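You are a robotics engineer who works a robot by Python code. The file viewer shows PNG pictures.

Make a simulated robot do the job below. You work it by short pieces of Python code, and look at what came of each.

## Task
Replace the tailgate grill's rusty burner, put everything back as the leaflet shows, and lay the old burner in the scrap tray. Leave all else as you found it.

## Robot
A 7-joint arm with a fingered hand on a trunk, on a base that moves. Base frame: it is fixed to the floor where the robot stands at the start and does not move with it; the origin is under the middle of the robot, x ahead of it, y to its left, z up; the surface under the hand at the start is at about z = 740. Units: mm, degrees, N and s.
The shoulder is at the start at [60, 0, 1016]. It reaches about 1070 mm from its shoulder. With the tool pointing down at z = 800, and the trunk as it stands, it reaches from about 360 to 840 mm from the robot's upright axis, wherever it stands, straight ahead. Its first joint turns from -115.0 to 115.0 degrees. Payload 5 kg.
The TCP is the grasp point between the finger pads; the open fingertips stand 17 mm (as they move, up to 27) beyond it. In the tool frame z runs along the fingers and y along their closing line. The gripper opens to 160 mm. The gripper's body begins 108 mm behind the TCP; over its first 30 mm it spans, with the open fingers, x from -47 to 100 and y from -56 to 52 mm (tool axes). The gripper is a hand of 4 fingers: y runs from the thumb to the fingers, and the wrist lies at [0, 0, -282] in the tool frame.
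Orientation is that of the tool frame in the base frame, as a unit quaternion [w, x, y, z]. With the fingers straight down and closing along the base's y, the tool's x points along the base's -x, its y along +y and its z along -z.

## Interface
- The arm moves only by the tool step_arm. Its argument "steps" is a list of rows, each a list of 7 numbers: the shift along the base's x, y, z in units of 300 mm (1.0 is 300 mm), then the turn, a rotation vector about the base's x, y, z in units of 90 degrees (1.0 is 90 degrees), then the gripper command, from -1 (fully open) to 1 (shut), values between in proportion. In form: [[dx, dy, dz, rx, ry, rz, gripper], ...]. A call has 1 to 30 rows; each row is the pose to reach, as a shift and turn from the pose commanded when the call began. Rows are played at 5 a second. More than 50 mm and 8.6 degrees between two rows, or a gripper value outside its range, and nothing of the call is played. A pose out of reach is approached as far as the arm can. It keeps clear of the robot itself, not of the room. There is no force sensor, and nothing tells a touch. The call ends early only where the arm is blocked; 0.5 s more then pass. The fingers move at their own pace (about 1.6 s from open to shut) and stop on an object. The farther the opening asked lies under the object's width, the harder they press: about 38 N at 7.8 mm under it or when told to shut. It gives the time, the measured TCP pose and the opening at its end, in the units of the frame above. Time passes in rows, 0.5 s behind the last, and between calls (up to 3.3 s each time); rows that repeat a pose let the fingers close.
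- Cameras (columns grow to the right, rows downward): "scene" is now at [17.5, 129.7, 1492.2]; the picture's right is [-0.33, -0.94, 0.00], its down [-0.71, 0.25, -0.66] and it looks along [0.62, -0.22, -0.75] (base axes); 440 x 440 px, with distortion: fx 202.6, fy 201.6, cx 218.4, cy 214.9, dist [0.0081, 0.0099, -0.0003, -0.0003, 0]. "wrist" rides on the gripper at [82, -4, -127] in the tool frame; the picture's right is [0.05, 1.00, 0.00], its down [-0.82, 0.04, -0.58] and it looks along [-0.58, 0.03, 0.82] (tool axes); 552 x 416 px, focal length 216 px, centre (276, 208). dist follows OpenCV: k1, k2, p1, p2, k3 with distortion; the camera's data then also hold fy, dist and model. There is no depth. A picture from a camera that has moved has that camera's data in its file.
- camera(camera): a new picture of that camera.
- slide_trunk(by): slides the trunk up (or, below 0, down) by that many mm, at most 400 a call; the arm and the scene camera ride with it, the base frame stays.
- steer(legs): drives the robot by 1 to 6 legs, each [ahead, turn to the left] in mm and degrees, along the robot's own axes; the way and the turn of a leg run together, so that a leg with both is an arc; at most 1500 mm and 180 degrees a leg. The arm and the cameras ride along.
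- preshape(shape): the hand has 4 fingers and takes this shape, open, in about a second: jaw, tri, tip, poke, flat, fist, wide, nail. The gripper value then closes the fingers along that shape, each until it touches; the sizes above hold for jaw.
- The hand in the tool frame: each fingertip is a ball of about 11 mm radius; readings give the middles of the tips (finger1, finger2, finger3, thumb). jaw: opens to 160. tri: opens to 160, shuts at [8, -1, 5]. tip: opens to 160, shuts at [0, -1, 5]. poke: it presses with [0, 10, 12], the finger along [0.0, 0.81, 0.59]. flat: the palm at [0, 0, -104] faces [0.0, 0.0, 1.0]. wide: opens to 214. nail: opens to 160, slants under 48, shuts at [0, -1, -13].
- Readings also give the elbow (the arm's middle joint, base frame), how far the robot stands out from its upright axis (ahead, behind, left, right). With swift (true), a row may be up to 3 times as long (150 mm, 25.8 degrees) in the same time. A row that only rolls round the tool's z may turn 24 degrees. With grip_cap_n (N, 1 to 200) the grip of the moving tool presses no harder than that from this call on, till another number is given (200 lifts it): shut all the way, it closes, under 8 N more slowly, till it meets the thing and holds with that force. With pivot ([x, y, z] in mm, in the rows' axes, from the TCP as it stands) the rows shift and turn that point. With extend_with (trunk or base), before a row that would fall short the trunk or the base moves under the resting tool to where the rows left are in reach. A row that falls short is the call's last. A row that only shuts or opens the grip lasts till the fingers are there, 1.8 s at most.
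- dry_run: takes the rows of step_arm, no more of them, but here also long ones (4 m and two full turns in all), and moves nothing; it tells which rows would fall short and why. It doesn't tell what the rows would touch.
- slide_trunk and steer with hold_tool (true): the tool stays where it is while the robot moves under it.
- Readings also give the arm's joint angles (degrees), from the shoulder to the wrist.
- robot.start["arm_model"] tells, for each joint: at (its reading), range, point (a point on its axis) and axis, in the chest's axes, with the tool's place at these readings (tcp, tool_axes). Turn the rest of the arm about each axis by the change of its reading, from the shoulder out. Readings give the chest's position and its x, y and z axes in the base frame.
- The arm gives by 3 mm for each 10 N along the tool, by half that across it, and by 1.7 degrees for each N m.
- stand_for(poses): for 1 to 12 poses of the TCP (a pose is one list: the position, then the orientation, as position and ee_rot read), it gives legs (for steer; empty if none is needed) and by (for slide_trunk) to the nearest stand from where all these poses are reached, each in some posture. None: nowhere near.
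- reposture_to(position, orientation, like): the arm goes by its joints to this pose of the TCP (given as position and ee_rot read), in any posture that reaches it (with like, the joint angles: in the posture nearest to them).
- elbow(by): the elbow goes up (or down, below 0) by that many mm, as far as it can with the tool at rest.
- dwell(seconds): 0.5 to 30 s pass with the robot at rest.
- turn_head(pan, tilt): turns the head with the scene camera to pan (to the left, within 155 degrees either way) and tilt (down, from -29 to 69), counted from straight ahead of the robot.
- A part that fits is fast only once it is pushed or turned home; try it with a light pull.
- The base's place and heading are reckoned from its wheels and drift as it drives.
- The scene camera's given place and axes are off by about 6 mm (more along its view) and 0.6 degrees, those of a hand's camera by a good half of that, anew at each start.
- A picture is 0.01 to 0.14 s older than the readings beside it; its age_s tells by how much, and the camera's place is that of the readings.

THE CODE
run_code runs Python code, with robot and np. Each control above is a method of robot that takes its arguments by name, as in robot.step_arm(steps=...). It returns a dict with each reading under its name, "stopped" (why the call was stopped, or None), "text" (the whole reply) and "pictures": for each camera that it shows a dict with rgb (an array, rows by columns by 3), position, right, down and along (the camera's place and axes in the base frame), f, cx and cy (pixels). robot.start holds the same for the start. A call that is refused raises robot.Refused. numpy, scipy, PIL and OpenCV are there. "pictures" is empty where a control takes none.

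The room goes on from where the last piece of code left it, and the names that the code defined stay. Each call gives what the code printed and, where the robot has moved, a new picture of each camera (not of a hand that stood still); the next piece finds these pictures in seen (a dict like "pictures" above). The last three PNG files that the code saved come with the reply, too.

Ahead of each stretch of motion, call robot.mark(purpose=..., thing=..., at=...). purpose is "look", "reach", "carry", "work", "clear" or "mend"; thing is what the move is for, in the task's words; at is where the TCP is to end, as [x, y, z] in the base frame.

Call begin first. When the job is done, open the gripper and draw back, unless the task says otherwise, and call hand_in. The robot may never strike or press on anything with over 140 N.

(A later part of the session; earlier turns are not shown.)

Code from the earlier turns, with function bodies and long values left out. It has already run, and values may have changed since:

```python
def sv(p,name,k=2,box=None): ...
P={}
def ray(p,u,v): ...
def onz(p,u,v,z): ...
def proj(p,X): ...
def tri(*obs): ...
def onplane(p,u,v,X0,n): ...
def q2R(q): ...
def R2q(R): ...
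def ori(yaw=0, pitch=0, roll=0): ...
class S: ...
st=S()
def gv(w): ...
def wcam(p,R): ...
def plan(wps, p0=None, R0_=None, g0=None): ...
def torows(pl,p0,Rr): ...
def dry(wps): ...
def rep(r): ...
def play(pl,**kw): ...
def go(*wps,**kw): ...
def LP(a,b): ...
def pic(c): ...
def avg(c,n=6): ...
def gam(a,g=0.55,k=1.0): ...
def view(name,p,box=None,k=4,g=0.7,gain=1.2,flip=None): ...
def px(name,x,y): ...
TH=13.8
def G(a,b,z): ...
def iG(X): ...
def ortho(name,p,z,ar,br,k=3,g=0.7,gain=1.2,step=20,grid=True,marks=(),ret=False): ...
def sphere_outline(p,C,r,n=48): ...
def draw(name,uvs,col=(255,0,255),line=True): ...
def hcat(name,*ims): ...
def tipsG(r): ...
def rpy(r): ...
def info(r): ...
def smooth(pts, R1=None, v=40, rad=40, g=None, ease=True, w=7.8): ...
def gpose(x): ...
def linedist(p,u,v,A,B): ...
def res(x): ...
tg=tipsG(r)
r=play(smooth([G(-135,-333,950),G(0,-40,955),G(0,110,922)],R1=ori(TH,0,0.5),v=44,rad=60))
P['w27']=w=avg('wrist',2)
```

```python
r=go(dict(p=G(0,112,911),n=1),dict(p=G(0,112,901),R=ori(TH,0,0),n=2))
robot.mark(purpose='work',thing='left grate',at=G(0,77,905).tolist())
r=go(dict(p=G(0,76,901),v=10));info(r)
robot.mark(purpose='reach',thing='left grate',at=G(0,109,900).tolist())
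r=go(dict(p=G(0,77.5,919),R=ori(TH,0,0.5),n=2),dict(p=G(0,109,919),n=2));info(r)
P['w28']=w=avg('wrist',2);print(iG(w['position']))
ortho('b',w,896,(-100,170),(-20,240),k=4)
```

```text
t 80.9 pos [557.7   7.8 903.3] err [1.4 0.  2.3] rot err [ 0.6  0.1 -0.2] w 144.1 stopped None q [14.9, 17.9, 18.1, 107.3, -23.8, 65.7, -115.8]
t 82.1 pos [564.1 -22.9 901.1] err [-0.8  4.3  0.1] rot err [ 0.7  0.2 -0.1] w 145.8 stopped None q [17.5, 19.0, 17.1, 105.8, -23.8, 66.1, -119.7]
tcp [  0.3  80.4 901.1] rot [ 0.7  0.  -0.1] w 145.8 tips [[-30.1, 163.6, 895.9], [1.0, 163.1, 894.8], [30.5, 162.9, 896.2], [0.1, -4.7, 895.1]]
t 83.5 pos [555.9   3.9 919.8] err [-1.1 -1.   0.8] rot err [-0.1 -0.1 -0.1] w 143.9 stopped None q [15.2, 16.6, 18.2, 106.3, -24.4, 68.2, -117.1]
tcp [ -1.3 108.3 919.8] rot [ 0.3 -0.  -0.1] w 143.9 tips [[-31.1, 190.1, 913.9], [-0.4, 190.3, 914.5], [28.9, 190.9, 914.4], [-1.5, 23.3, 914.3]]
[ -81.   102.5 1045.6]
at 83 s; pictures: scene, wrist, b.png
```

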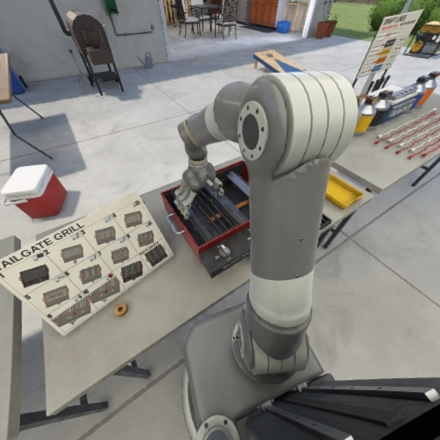

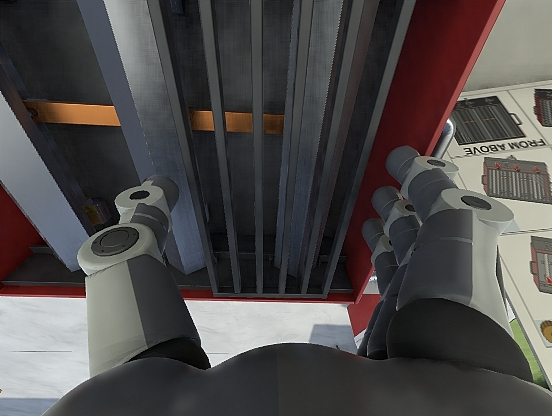

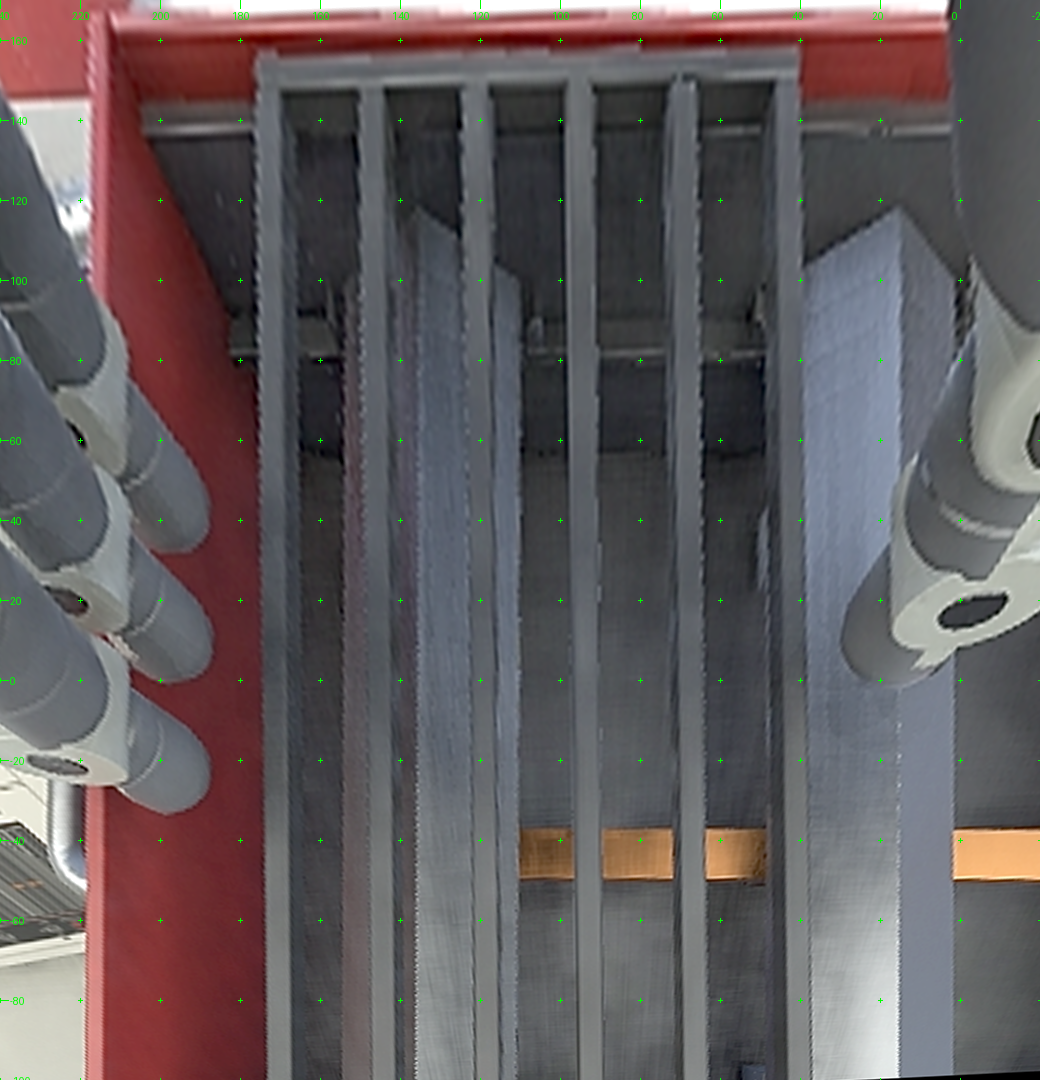

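```python
r=go(dict(p=G(0,107.8,908),R=ori(TH+0.5,0,0.8)),dict(p=G(0,107.8,899.5),n=2))
r=go(dict(g=1.0),dict(n=1));info(r)
if 128<r['gripper_width']<135:
    robot.mark(purpose='carry',thing='left grate',at=G(-135,-332,772).tolist())
    r=go(dict(p=G(0,107.8,912),v=5),dict(p=G(0,100,932),v=12));info(r)
    if 128<r['gripper_width']<135:
        r=play(smooth([G(0,40,950),G(-10,-200,950),G(-135,-332,935),G(-135,-332,785)],R1=ori(TH,0,0.8),v=38)+[(G(-135,-332,z),ori(TH,0,0.8),1.0) for z in(779,774.5,771)]);info(r)
P['w29']=w=avg('wrist',2)
ortho('a',w,770,(-250,60),(-480,-220),k=3.5)
P['s5']=avg('scene',8)
view('b',P['s5'],(150,140,310,280),9,0.6,1.5)
```

```text
t 84.3 pos [557.6   5.2 899.1] err [ 0.3  1.5 -0.4] rot err [ 0.1 -0.2 -0.1] w 144.0 stopped None q [15.4, 18.1, 18.1, 107.5, -23.4, 64.9, -116.6]
t 85.7 pos [557.5   5.3 899.1] err [ 0.2  1.6 -0.4] rot err [ 0.1 -0.2 -0.1] w 131.1 stopped None q [15.4, 18.1, 18.2, 107.5, -23.4, 64.8, -116.7]
tcp [  0.6 109.3 899.1] rot [ 0.9 -0.2  0.5] w 131.1 tips [[-30.2, 185.1, 893.4], [-0.5, 184.2, 893.0], [30.2, 184.4, 893.2], [0.8, 29.5, 893.0]]
t 87.2 pos [559.9  -3.1 931.9] err [ 0.8  0.8 -0.1] rot err [ 0.1 -0.2 -0.1] w 130.9 stopped None q [16.4, 15.9, 18.1, 105.2, -24.0, 70.1, -120.1]
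tcp [  0.9 100.6 931.9] rot [ 0.9 -0.2  0.5] w 130.9 tips [[-29.9, 176.3, 926.2], [-0.1, 175.5, 925.8], [30.6, 175.6, 926.0], [1.2, 20.8, 925.8]]
t 91.7 pos [ 532.5 -455.8  771.9] err [ 1.4 -0.2  0.9] rot err [-0.1  0.1 -0. ] w 130.5 stopped None q [48.4, 48.0, 6.8, 77.0, -23.5, 65.6, -162.2]
tcp [-133.7 -332.5  771.9] rot [ 0.7  0.1 -0. ] w 130.5 tips [[-163.9, -256.5, 766.1], [-134.2, -257.6, 765.5], [-103.5, -257.7, 765.5], [-134.1, -412.3, 766.0]]
at 92 s; pictures: scene, wrist, a.png, b.png
```

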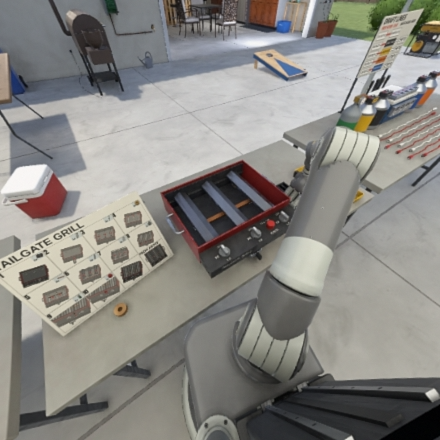

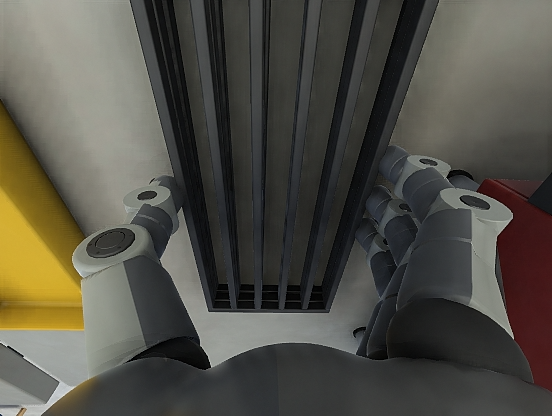

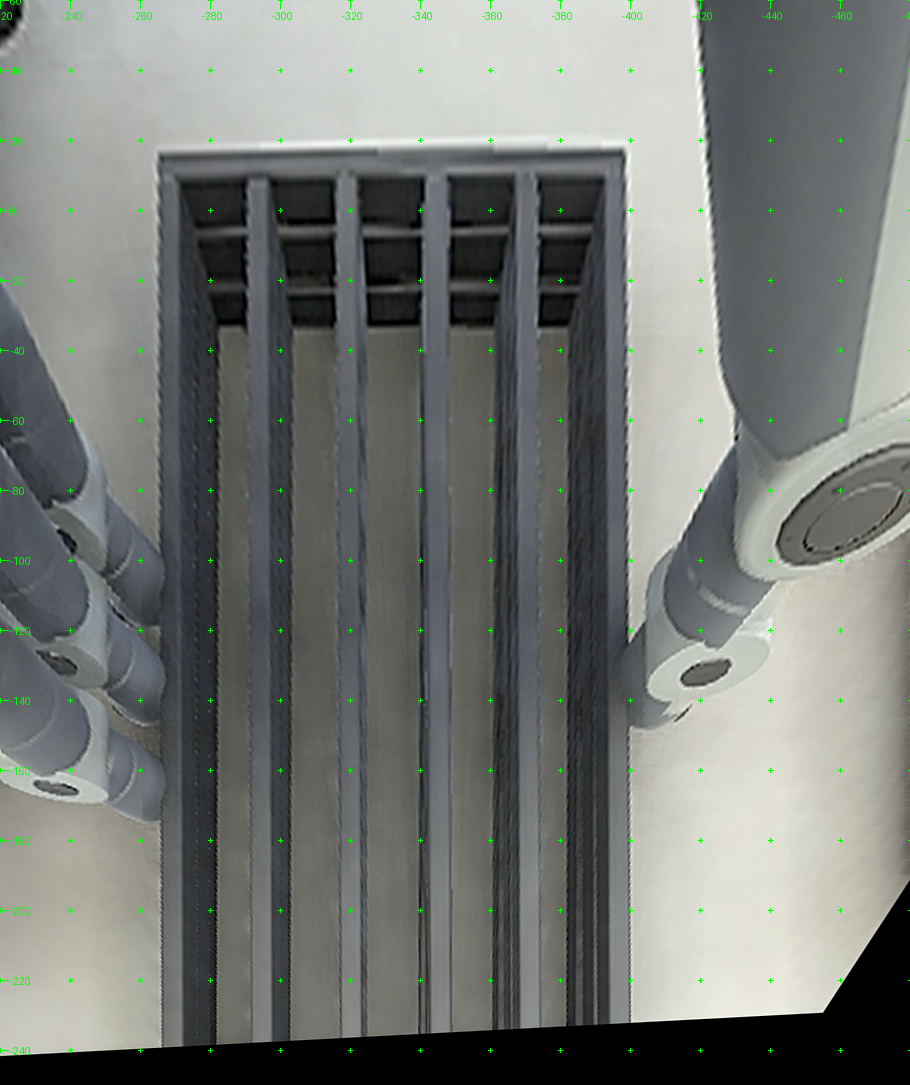

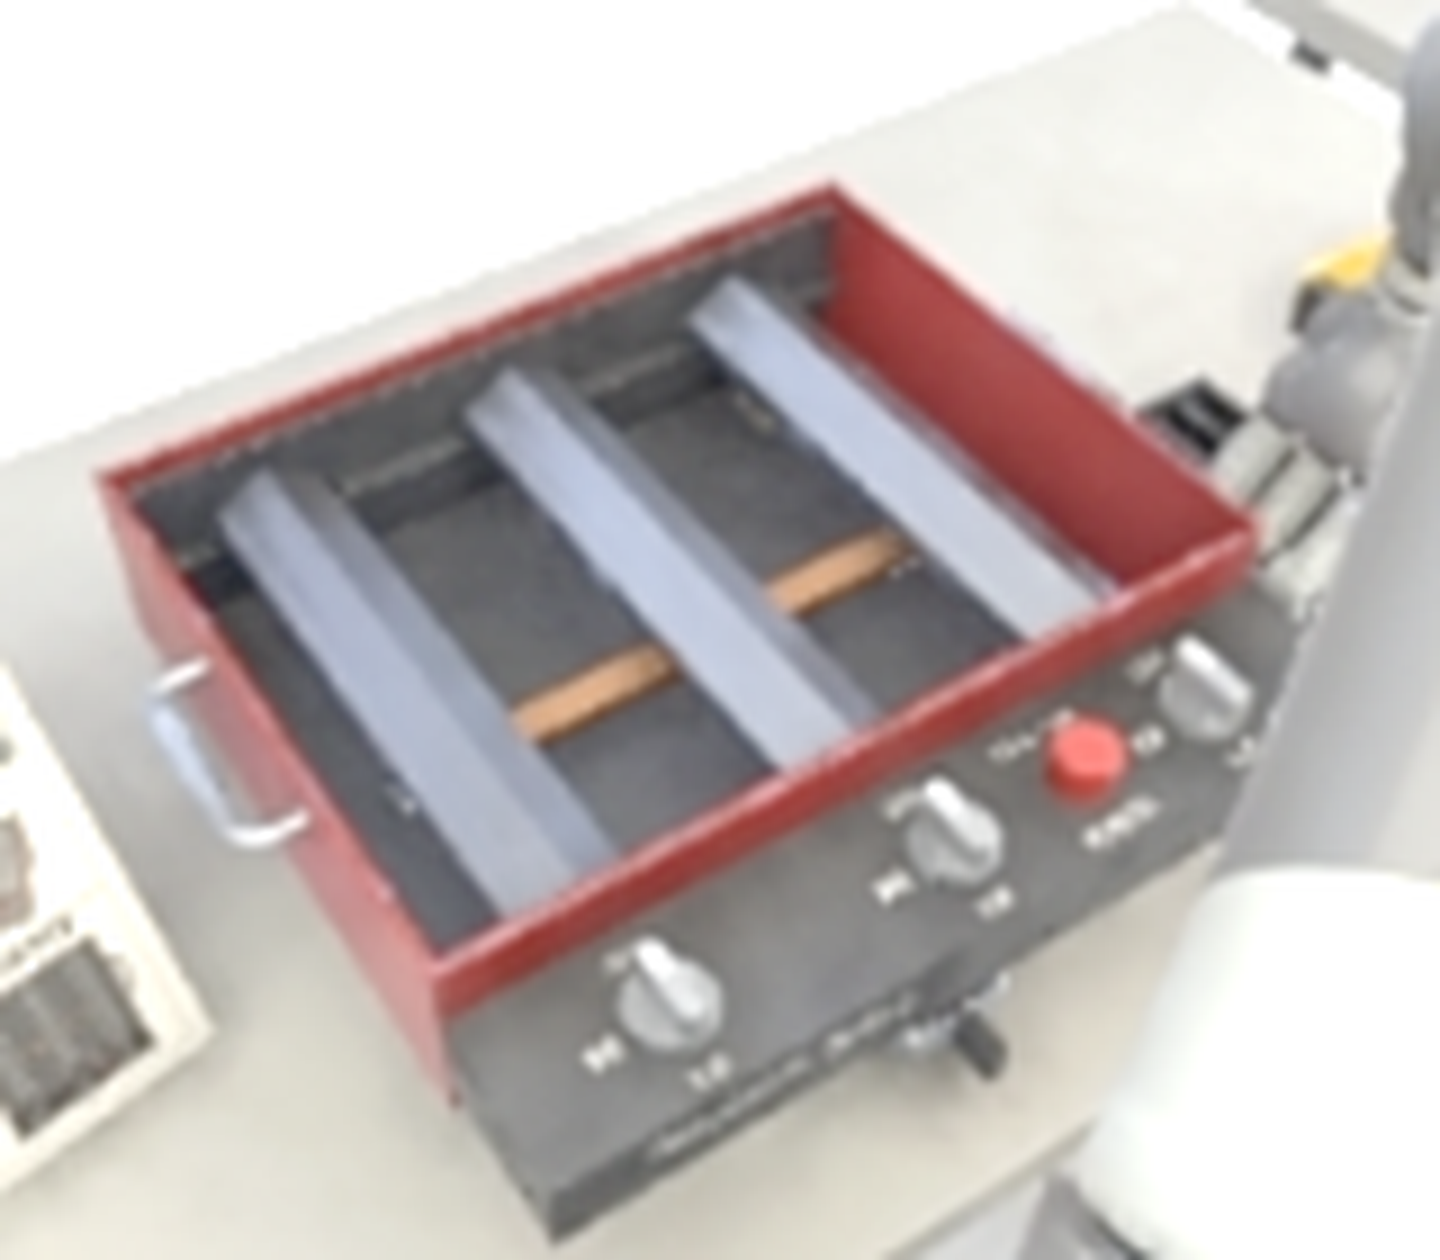

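```python
robot.mark(purpose='clear',thing='left grate',at=G(-135,-332,810).tolist())
r=go(dict(p=G(-135,-332,771.5),g=gv(144),gnow=True,n=2))
robot.mark(purpose='reach',thing='middle heat tent',at=G(0,1,850).tolist())
pl=smooth([G(-135,-333,955),G(-58,-20,945)],R1=ori(TH,0,0),v=44,rad=60)
pl=[(p,R,gv(144) if i<3 else gv(80)) for i,(p,R,g) in enumerate(pl)]
r=play(pl);info(r)
P['w30']=w=avg('wrist',3);print(iG(w['position']))
view('a',w,None,2.8,0.6,1.4)
ortho('b',w,870,(-175,175),(-200,200),k=3.6,g=0.6,gain=1.4)
```

```text
t 92.9 pos [ 531.  -456.1  770.3] err [-0.1 -0.5 -1.2] rot err [ 0.   0.  -0.1] w 144.8 stopped None q [48.5, 48.0, 6.8, 77.0, -23.5, 65.6, -162.3]
t 96.0 pos [ 531.1 -134.4  947.4] err [-0.3 -0.1  2.4] rot err [ 0.  -0.1 -0.1] w 80.0 stopped None q [29.0, 13.4, 14.9, 105.7, -23.7, 72.0, -136.3]
tcp [-58.4 -20.1 947.4] rot [-0.  -0.1 -0.1] w 80.0 tips [[-87.8, 30.5, 940.6], [-58.4, 29.3, 941.7], [-28.8, 29.2, 940.8], [-57.5, -73.0, 943.3]]
[-140.   -26.3 1073.7]
at 96 s; pictures: scene, wrist, a.png, b.png
```

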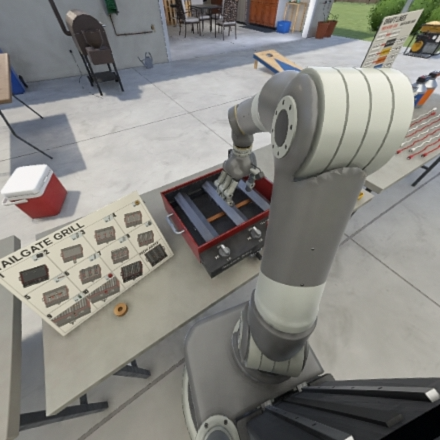

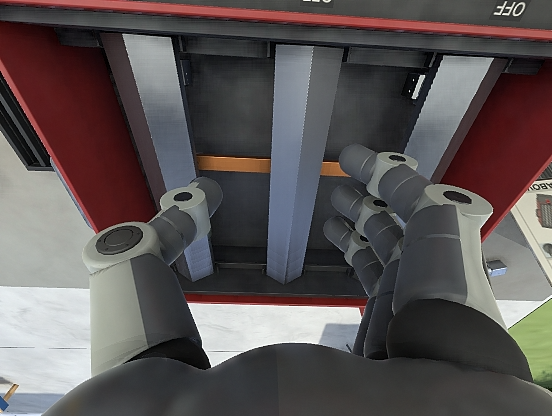

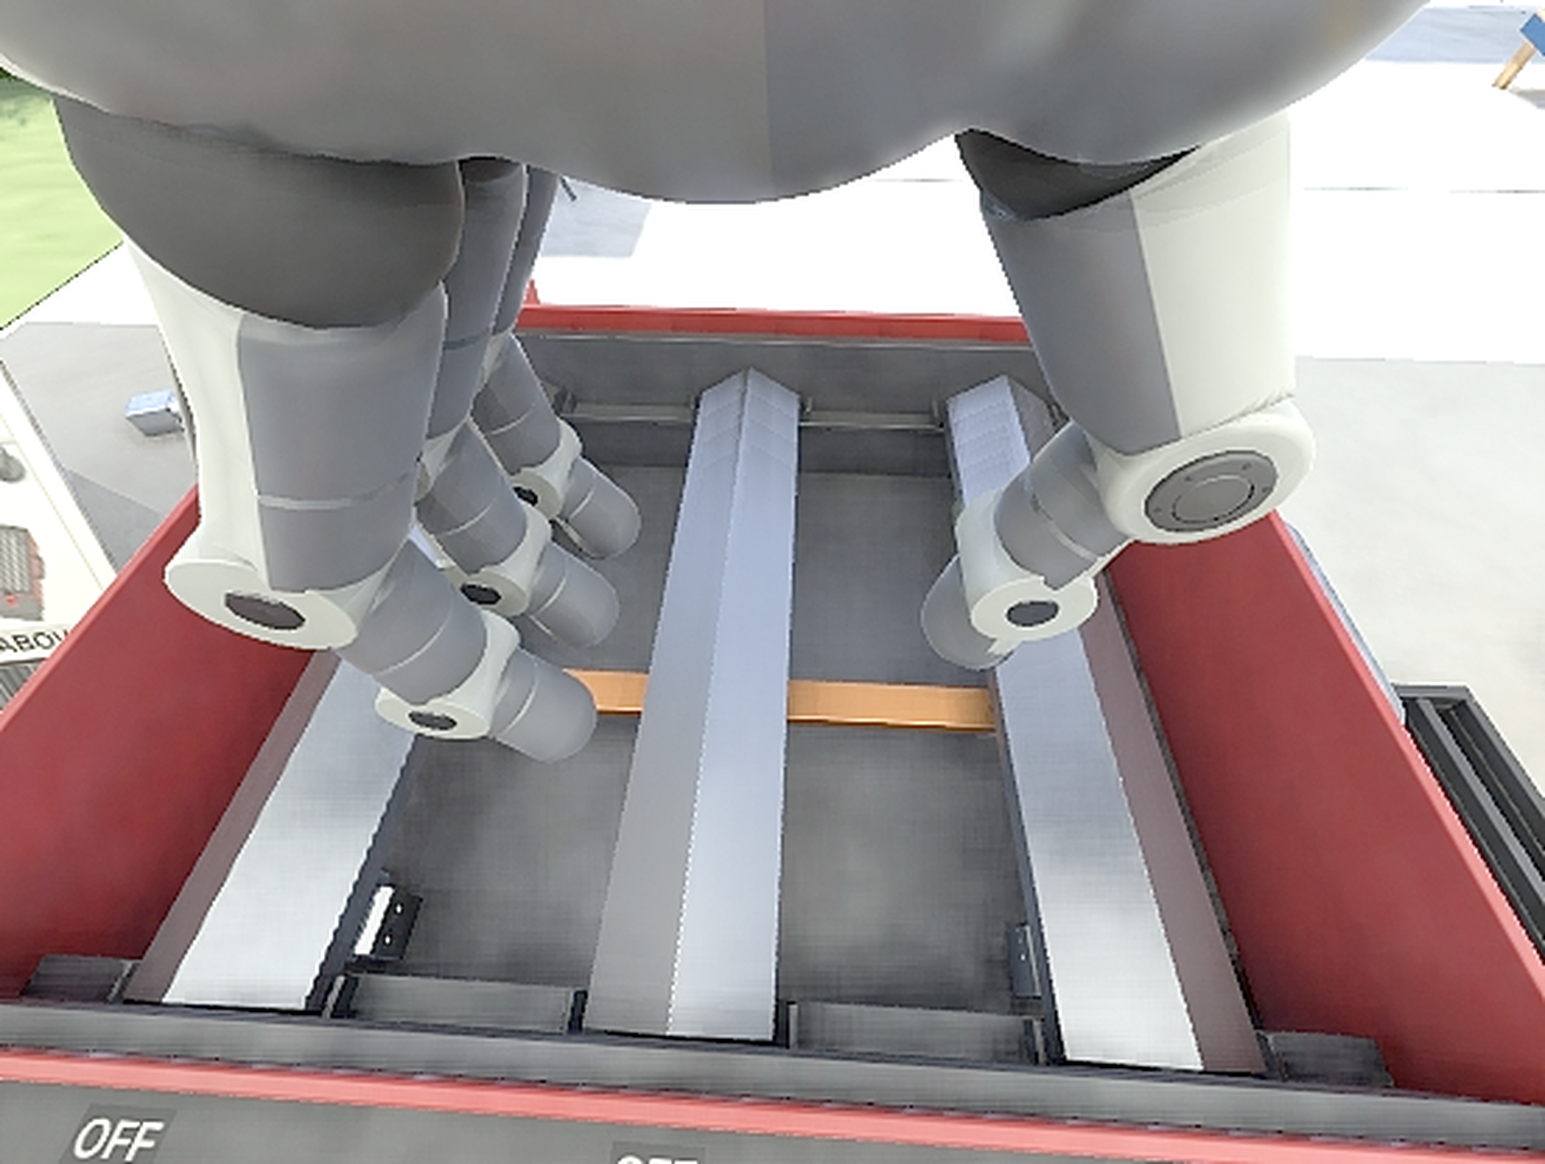

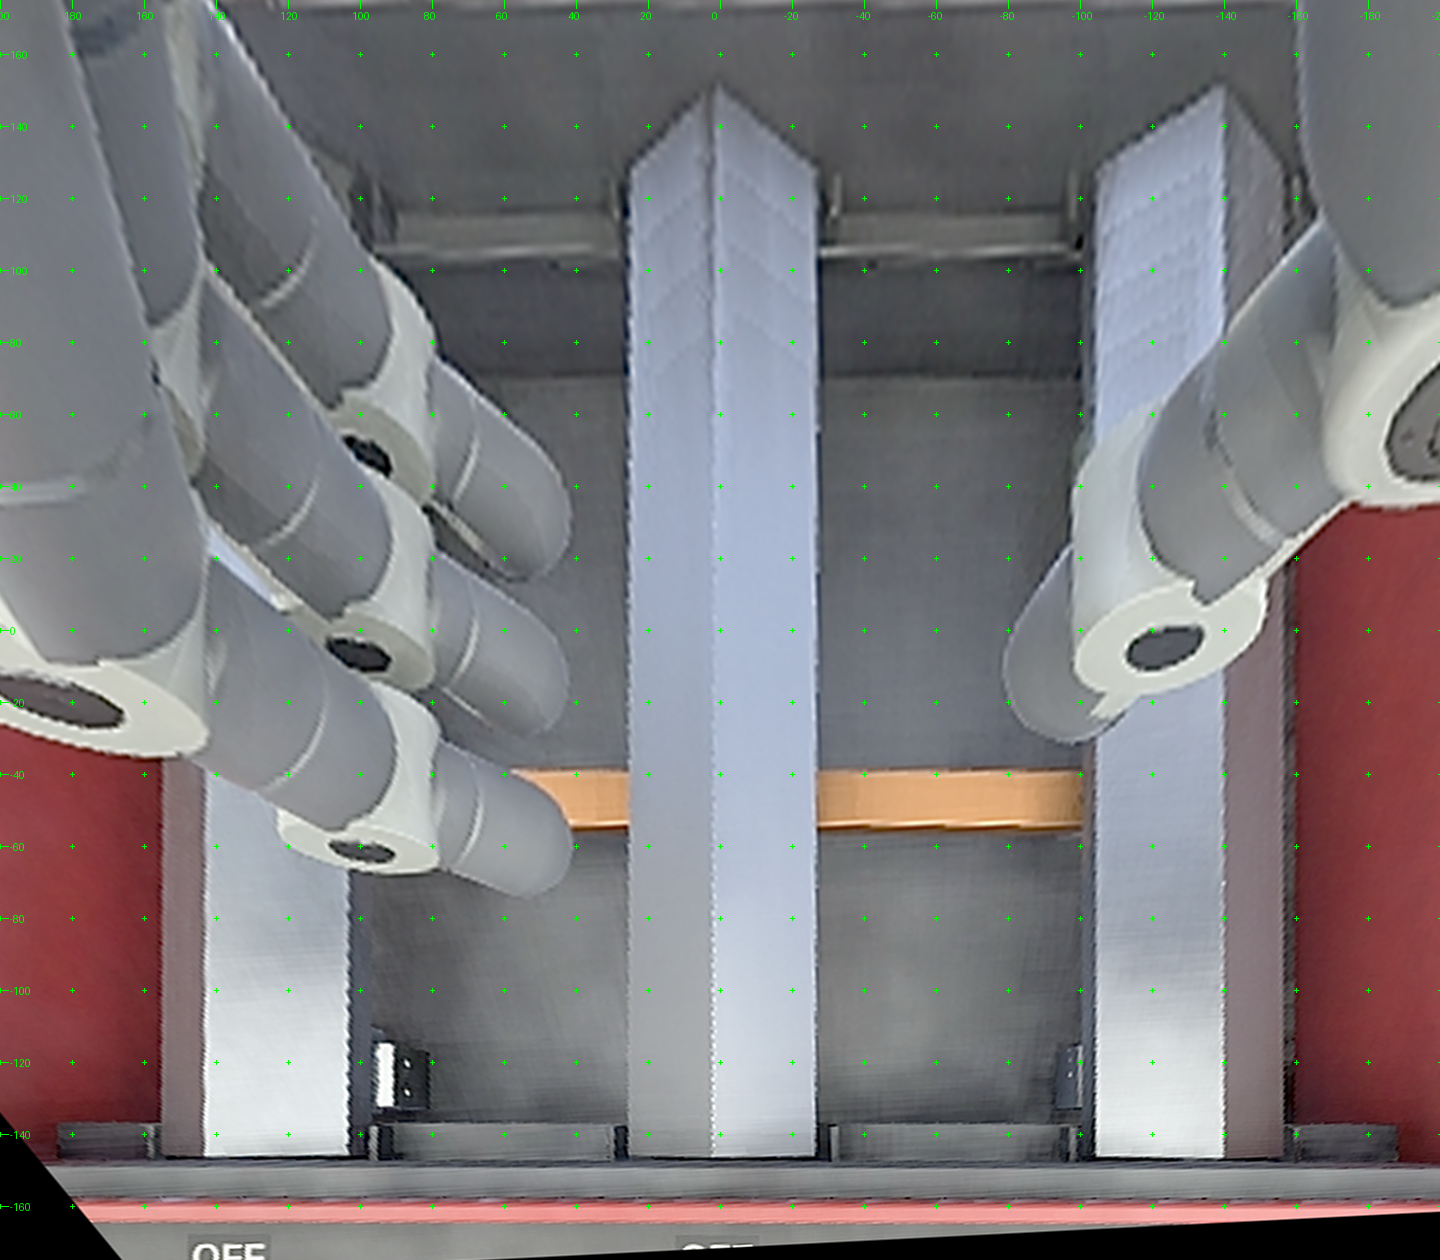

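```python
r=play(smooth([G(0,2,905),G(0,2,859.5)],R1=ori(TH,0,1.5),v=26,rad=25,g=gv(72)));info(r)
r=go(dict(g=1.0),dict(n=1),grip_cap_n=25);info(r)
P['w31']=w=avg('wrist',2)
view('a',w,None,2.6,0.6,1.4)
```

```text
t 97.9 pos [ 582.9 -100.6  858.8] err [ 0.4 -1.5 -0.7] rot err [-0.2  0.  -0.2] w 71.0 stopped None q [24.0, 25.7, 15.6, 102.7, -23.7, 62.2, -126.1]
tcp [ -0.    0.4 858.8] rot [ 1.3  0.1 -0.2] w 71.0 tips [[-29.8, 47.1, 853.7], [-0.3, 46.5, 853.9], [30.5, 46.0, 853.7], [-0.1, -47.1, 853.7]]
t 99.4 pos [ 583.1 -100.4  859. ] err [ 0.6 -1.3 -0.5] rot err [-0.2  0.  -0.2] w 50.1 stopped None q [24.0, 25.7, 15.6, 102.6, -23.6, 62.3, -126.1]
tcp [  0.2   0.6 859. ] rot [ 1.3  0.1 -0.2] w 50.1 tips [[-29.4, 36.8, 852.9], [0.2, 36.4, 854.2], [30.1, 36.7, 853.6], [-0.0, -37.2, 853.9]]
at 99 s; pictures: scene, wrist, a.png
```

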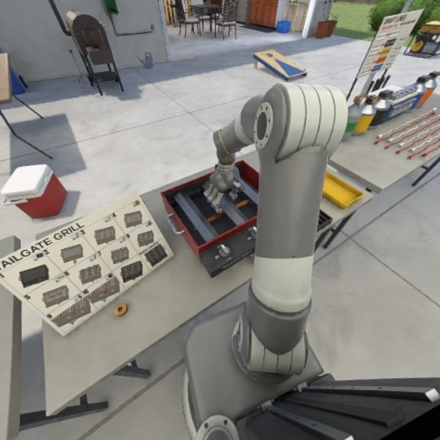

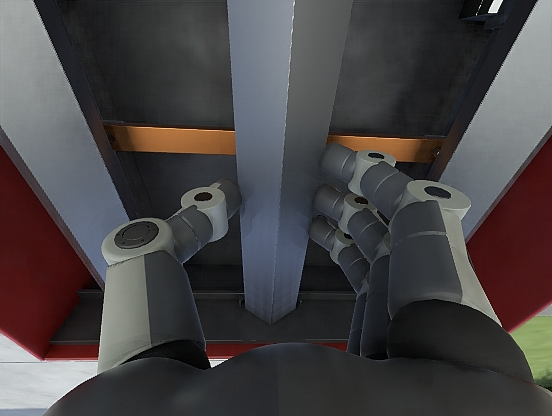

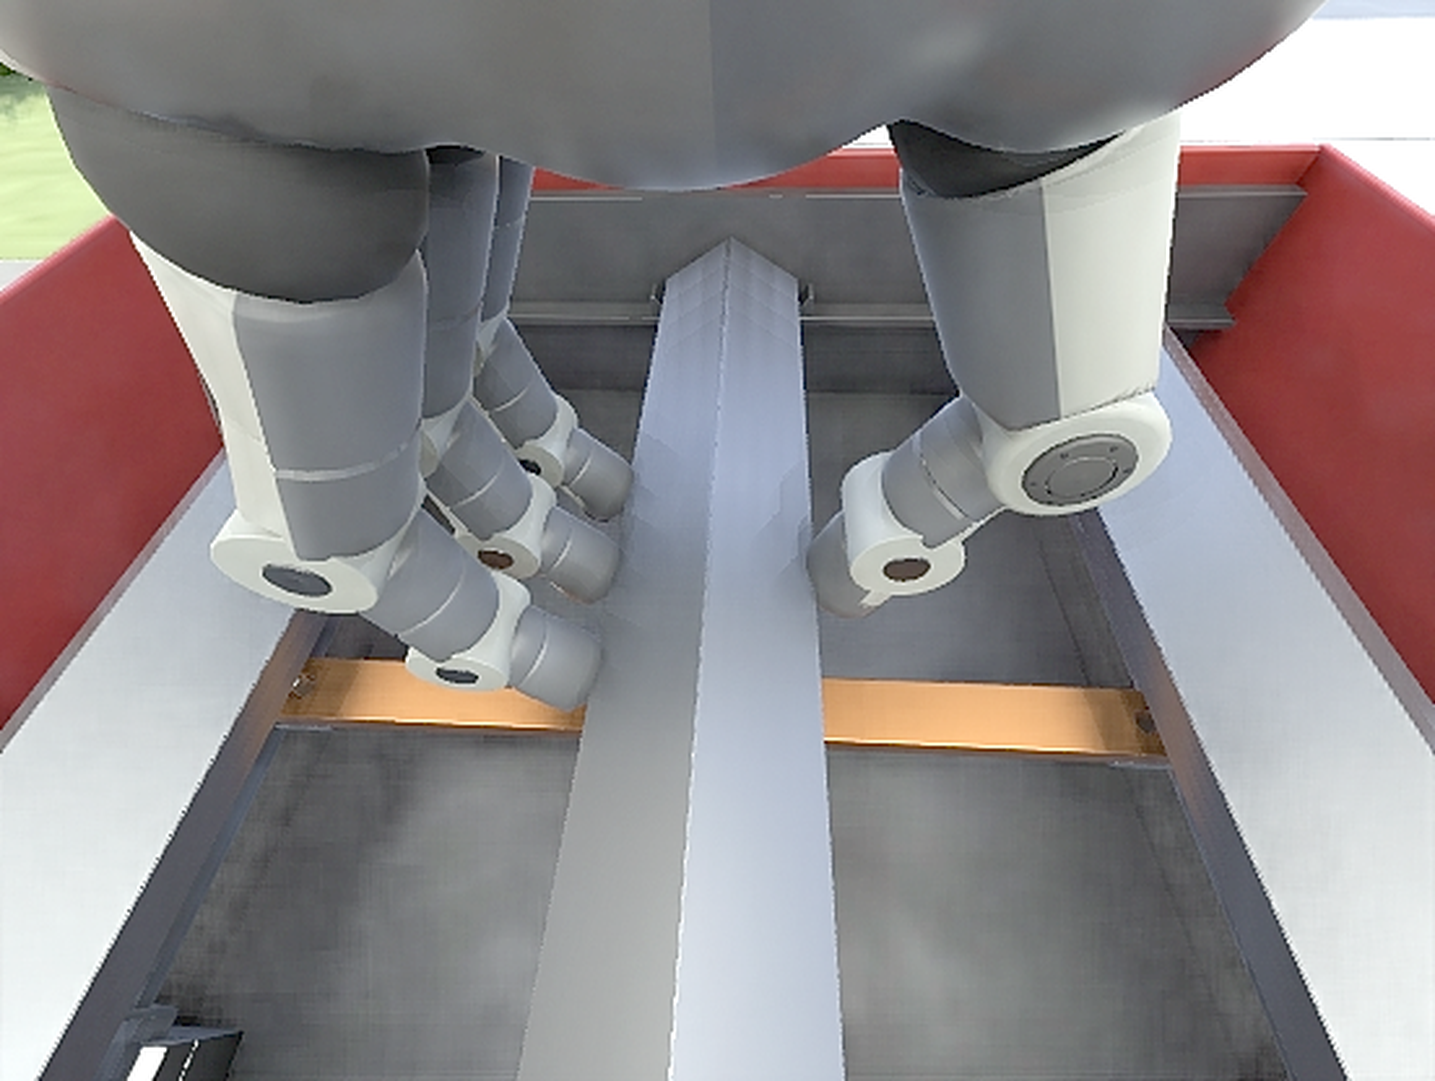

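```python
robot.mark(purpose='carry',thing='middle heat tent',at=G(-135,-335,787).tolist())
r=go(dict(p=G(1,2,864),n=2),dict(p=G(1,2,884),v=7),dict(p=G(1,2,925),v=14));info(r)
P['w32']=w=avg('wrist',2)
view('a',w,None,2.6,0.6,1.4)
```

```text
t 101.4 pos [ 583.7 -100.3  926.3] err [ 0.2 -1.5  1.3] rot err [-0.2 -0.1 -0.2] w 49.9 stopped None q [24.4, 21.2, 16.1, 98.4, -25.4, 72.6, -130.6]
tcp [  0.8   0.5 926.3] rot [ 1.3 -0.  -0.2] w 49.9 tips [[-28.8, 36.8, 920.2], [0.8, 36.3, 921.5], [30.7, 36.6, 920.9], [0.6, -37.3, 921.2]]
at 101 s; pictures: scene, wrist, a.png
```

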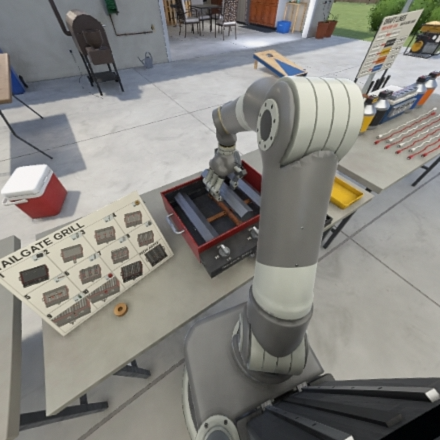

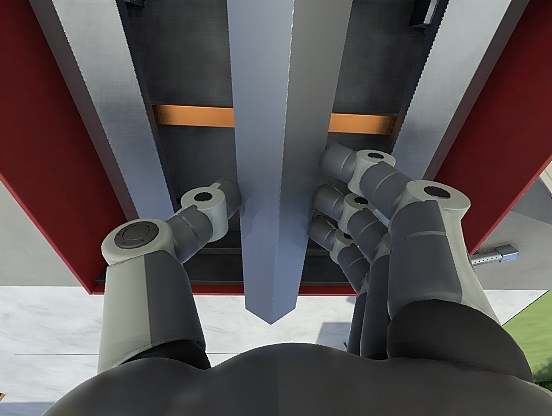

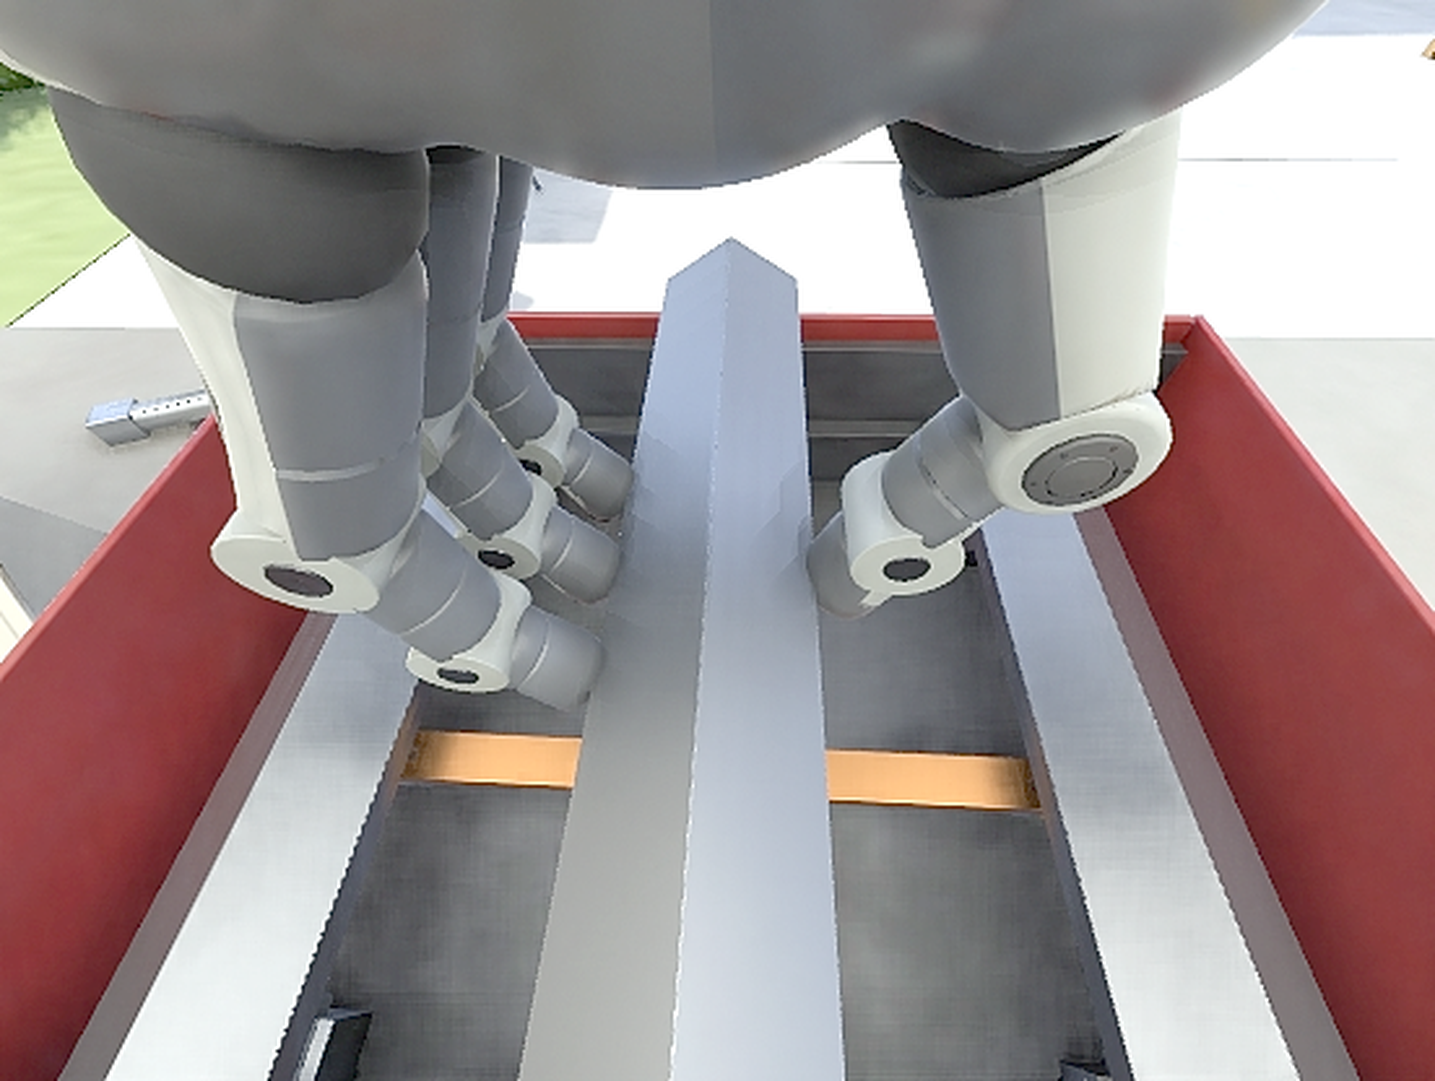

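```python
RT=ori(TH-12,0,1.5)
r=play(smooth([G(-5,-150,950),G(-135,-318.5,935),G(-135,-318.5,797)],R1=RT,v=38)+[(G(-135,-318.5,z),RT,1.0) for z in(790,785.5,782)]);info(r)
P['w33']=w=avg('wrist',2)
view('a',w,None,2.6,0.6,1.4)
P['s6']=avg('scene',8)
view('b',P['s6'],(150,140,310,280),9,0.6,1.5)
```

```text
t 105.3 pos [ 528.4 -442.4  786.6] err [0.5 0.1 4.6] rot err [ 0.3 -0.5  0.1] w 50.0 stopped None q [49.0, 45.7, 7.6, 79.1, -22.7, 66.4, -151.2]
tcp [-134.5 -318.5  786.6] rot [  1.8  -0.7 -11.9] w 50.0 tips [[-156.1, -277.0, 780.6], [-127.2, -283.4, 782.1], [-98.5, -290.4, 782.6], [-142.3, -355.4, 781.1]]
at 105 s; pictures: scene, wrist, a.png, b.png
```

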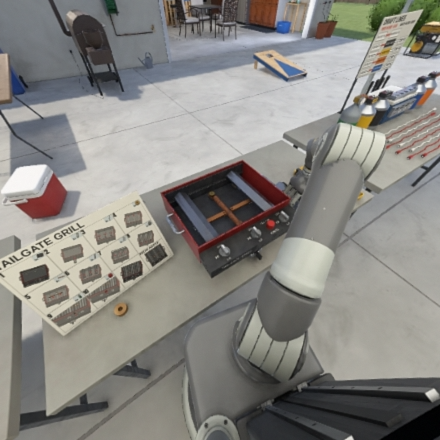

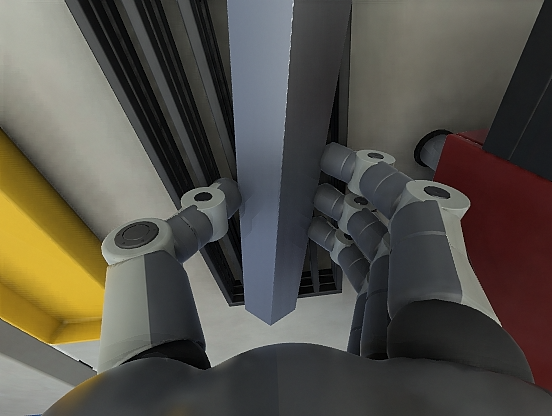

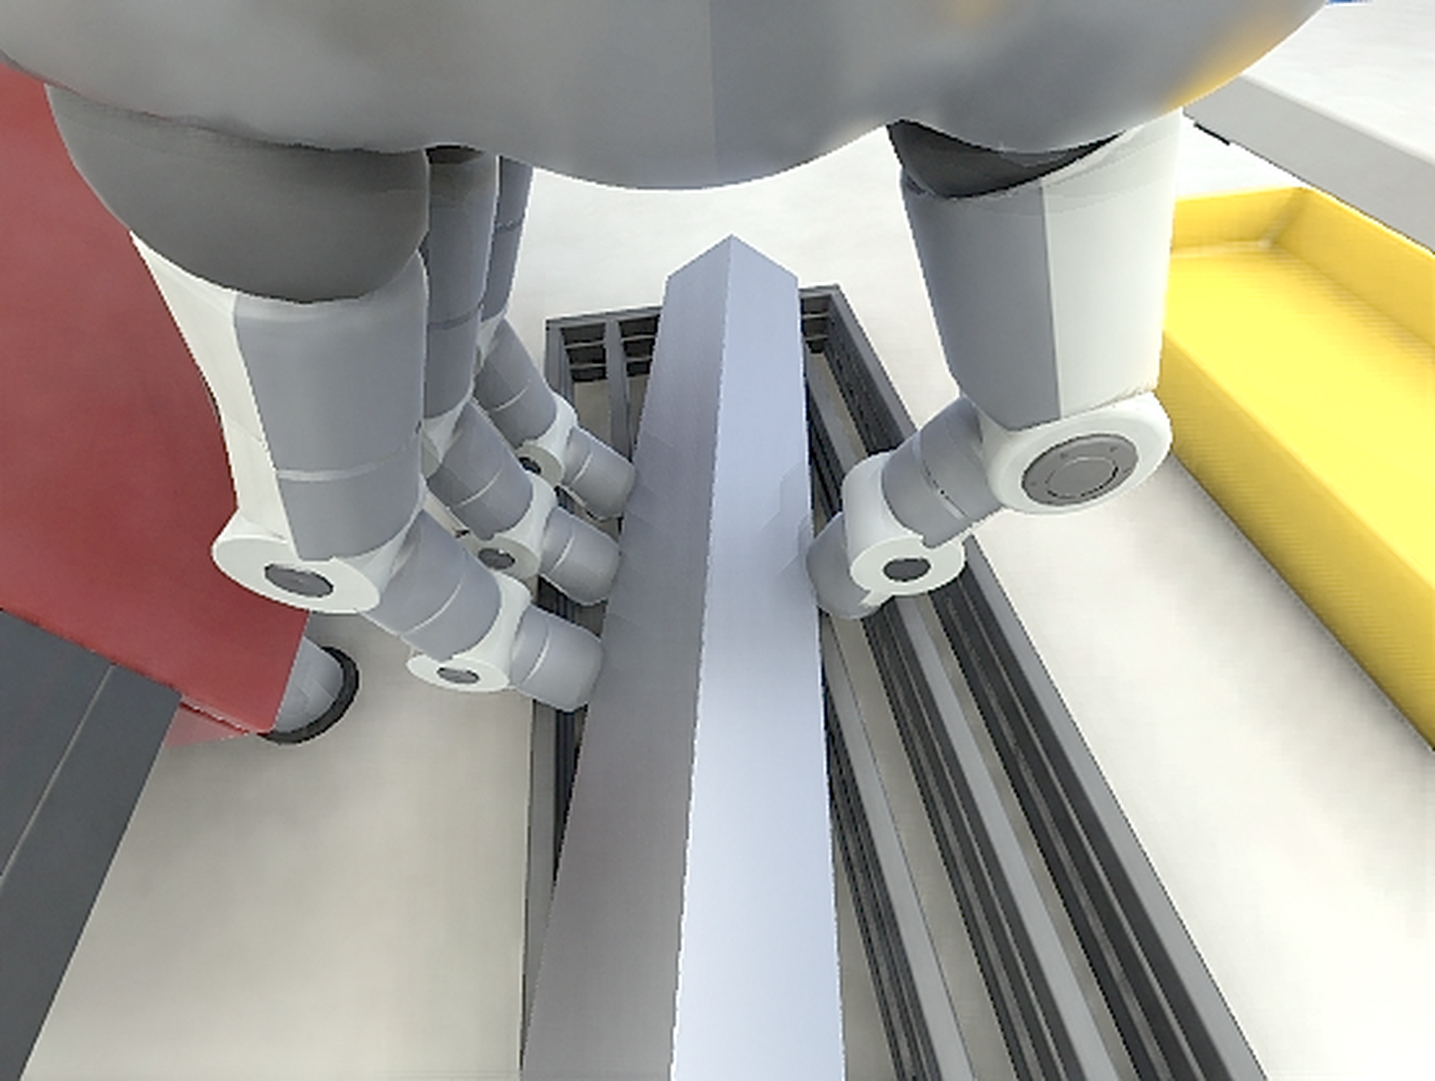

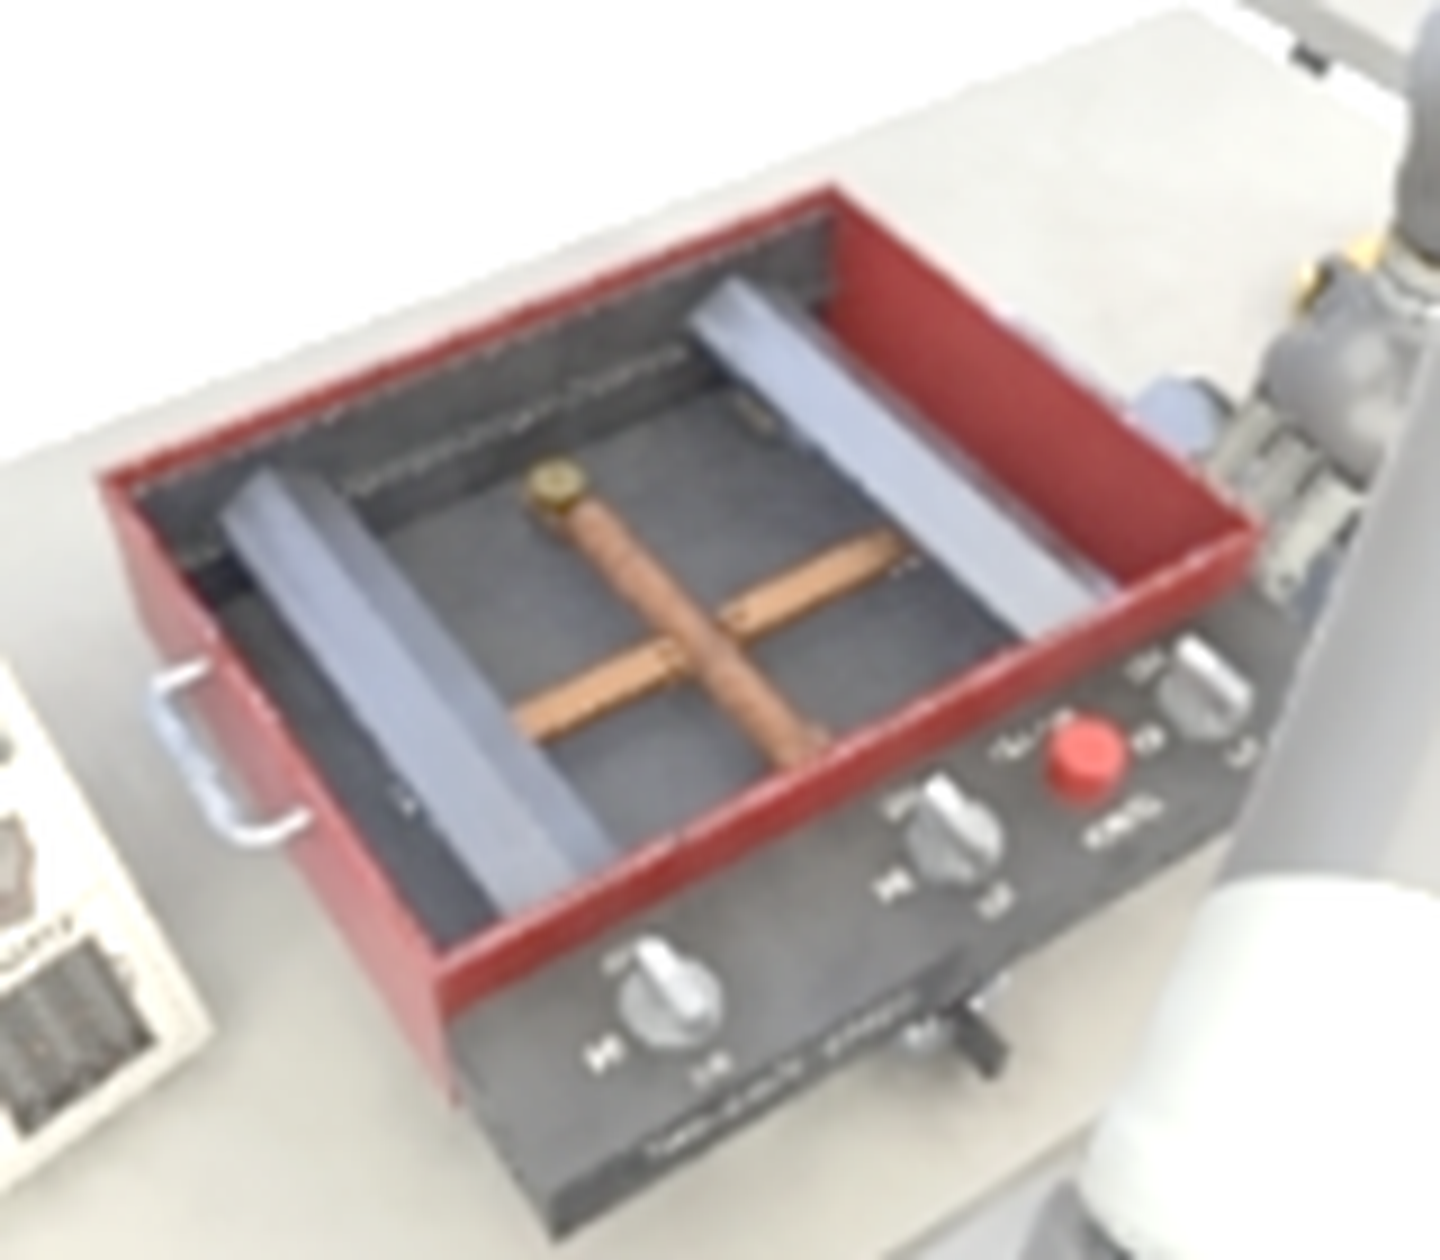

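```python
robot.mark(purpose='clear',thing='middle heat tent',at=G(-135,-318.5,830).tolist())
r=go(dict(p=G(-135,-318.5,786),g=gv(66),gnow=True,n=3),dict(p=G(-135,-318.5,835),v=17));info(r)
P['w34']=w=avg('wrist',2)
view('a',w,None,2.6,0.7,1.2)
```

```text
t 107.0 pos [ 530.  -441.2  834.1] err [ 2.1  1.3 -0.9] rot err [ 0.1 -0.   0. ] w 66.2 stopped None q [48.4, 42.2, 7.4, 77.6, -24.6, 72.5, -152.7]
tcp [-132.6 -317.7  834.1] rot [  1.6  -0.2 -12. ] w 66.2 tips [[-152.3, -269.0, 828.9], [-123.4, -275.8, 829.4], [-94.5, -280.7, 828.9], [-142.0, -363.0, 828.6]]
at 107 s; pictures: scene, wrist, a.png
```

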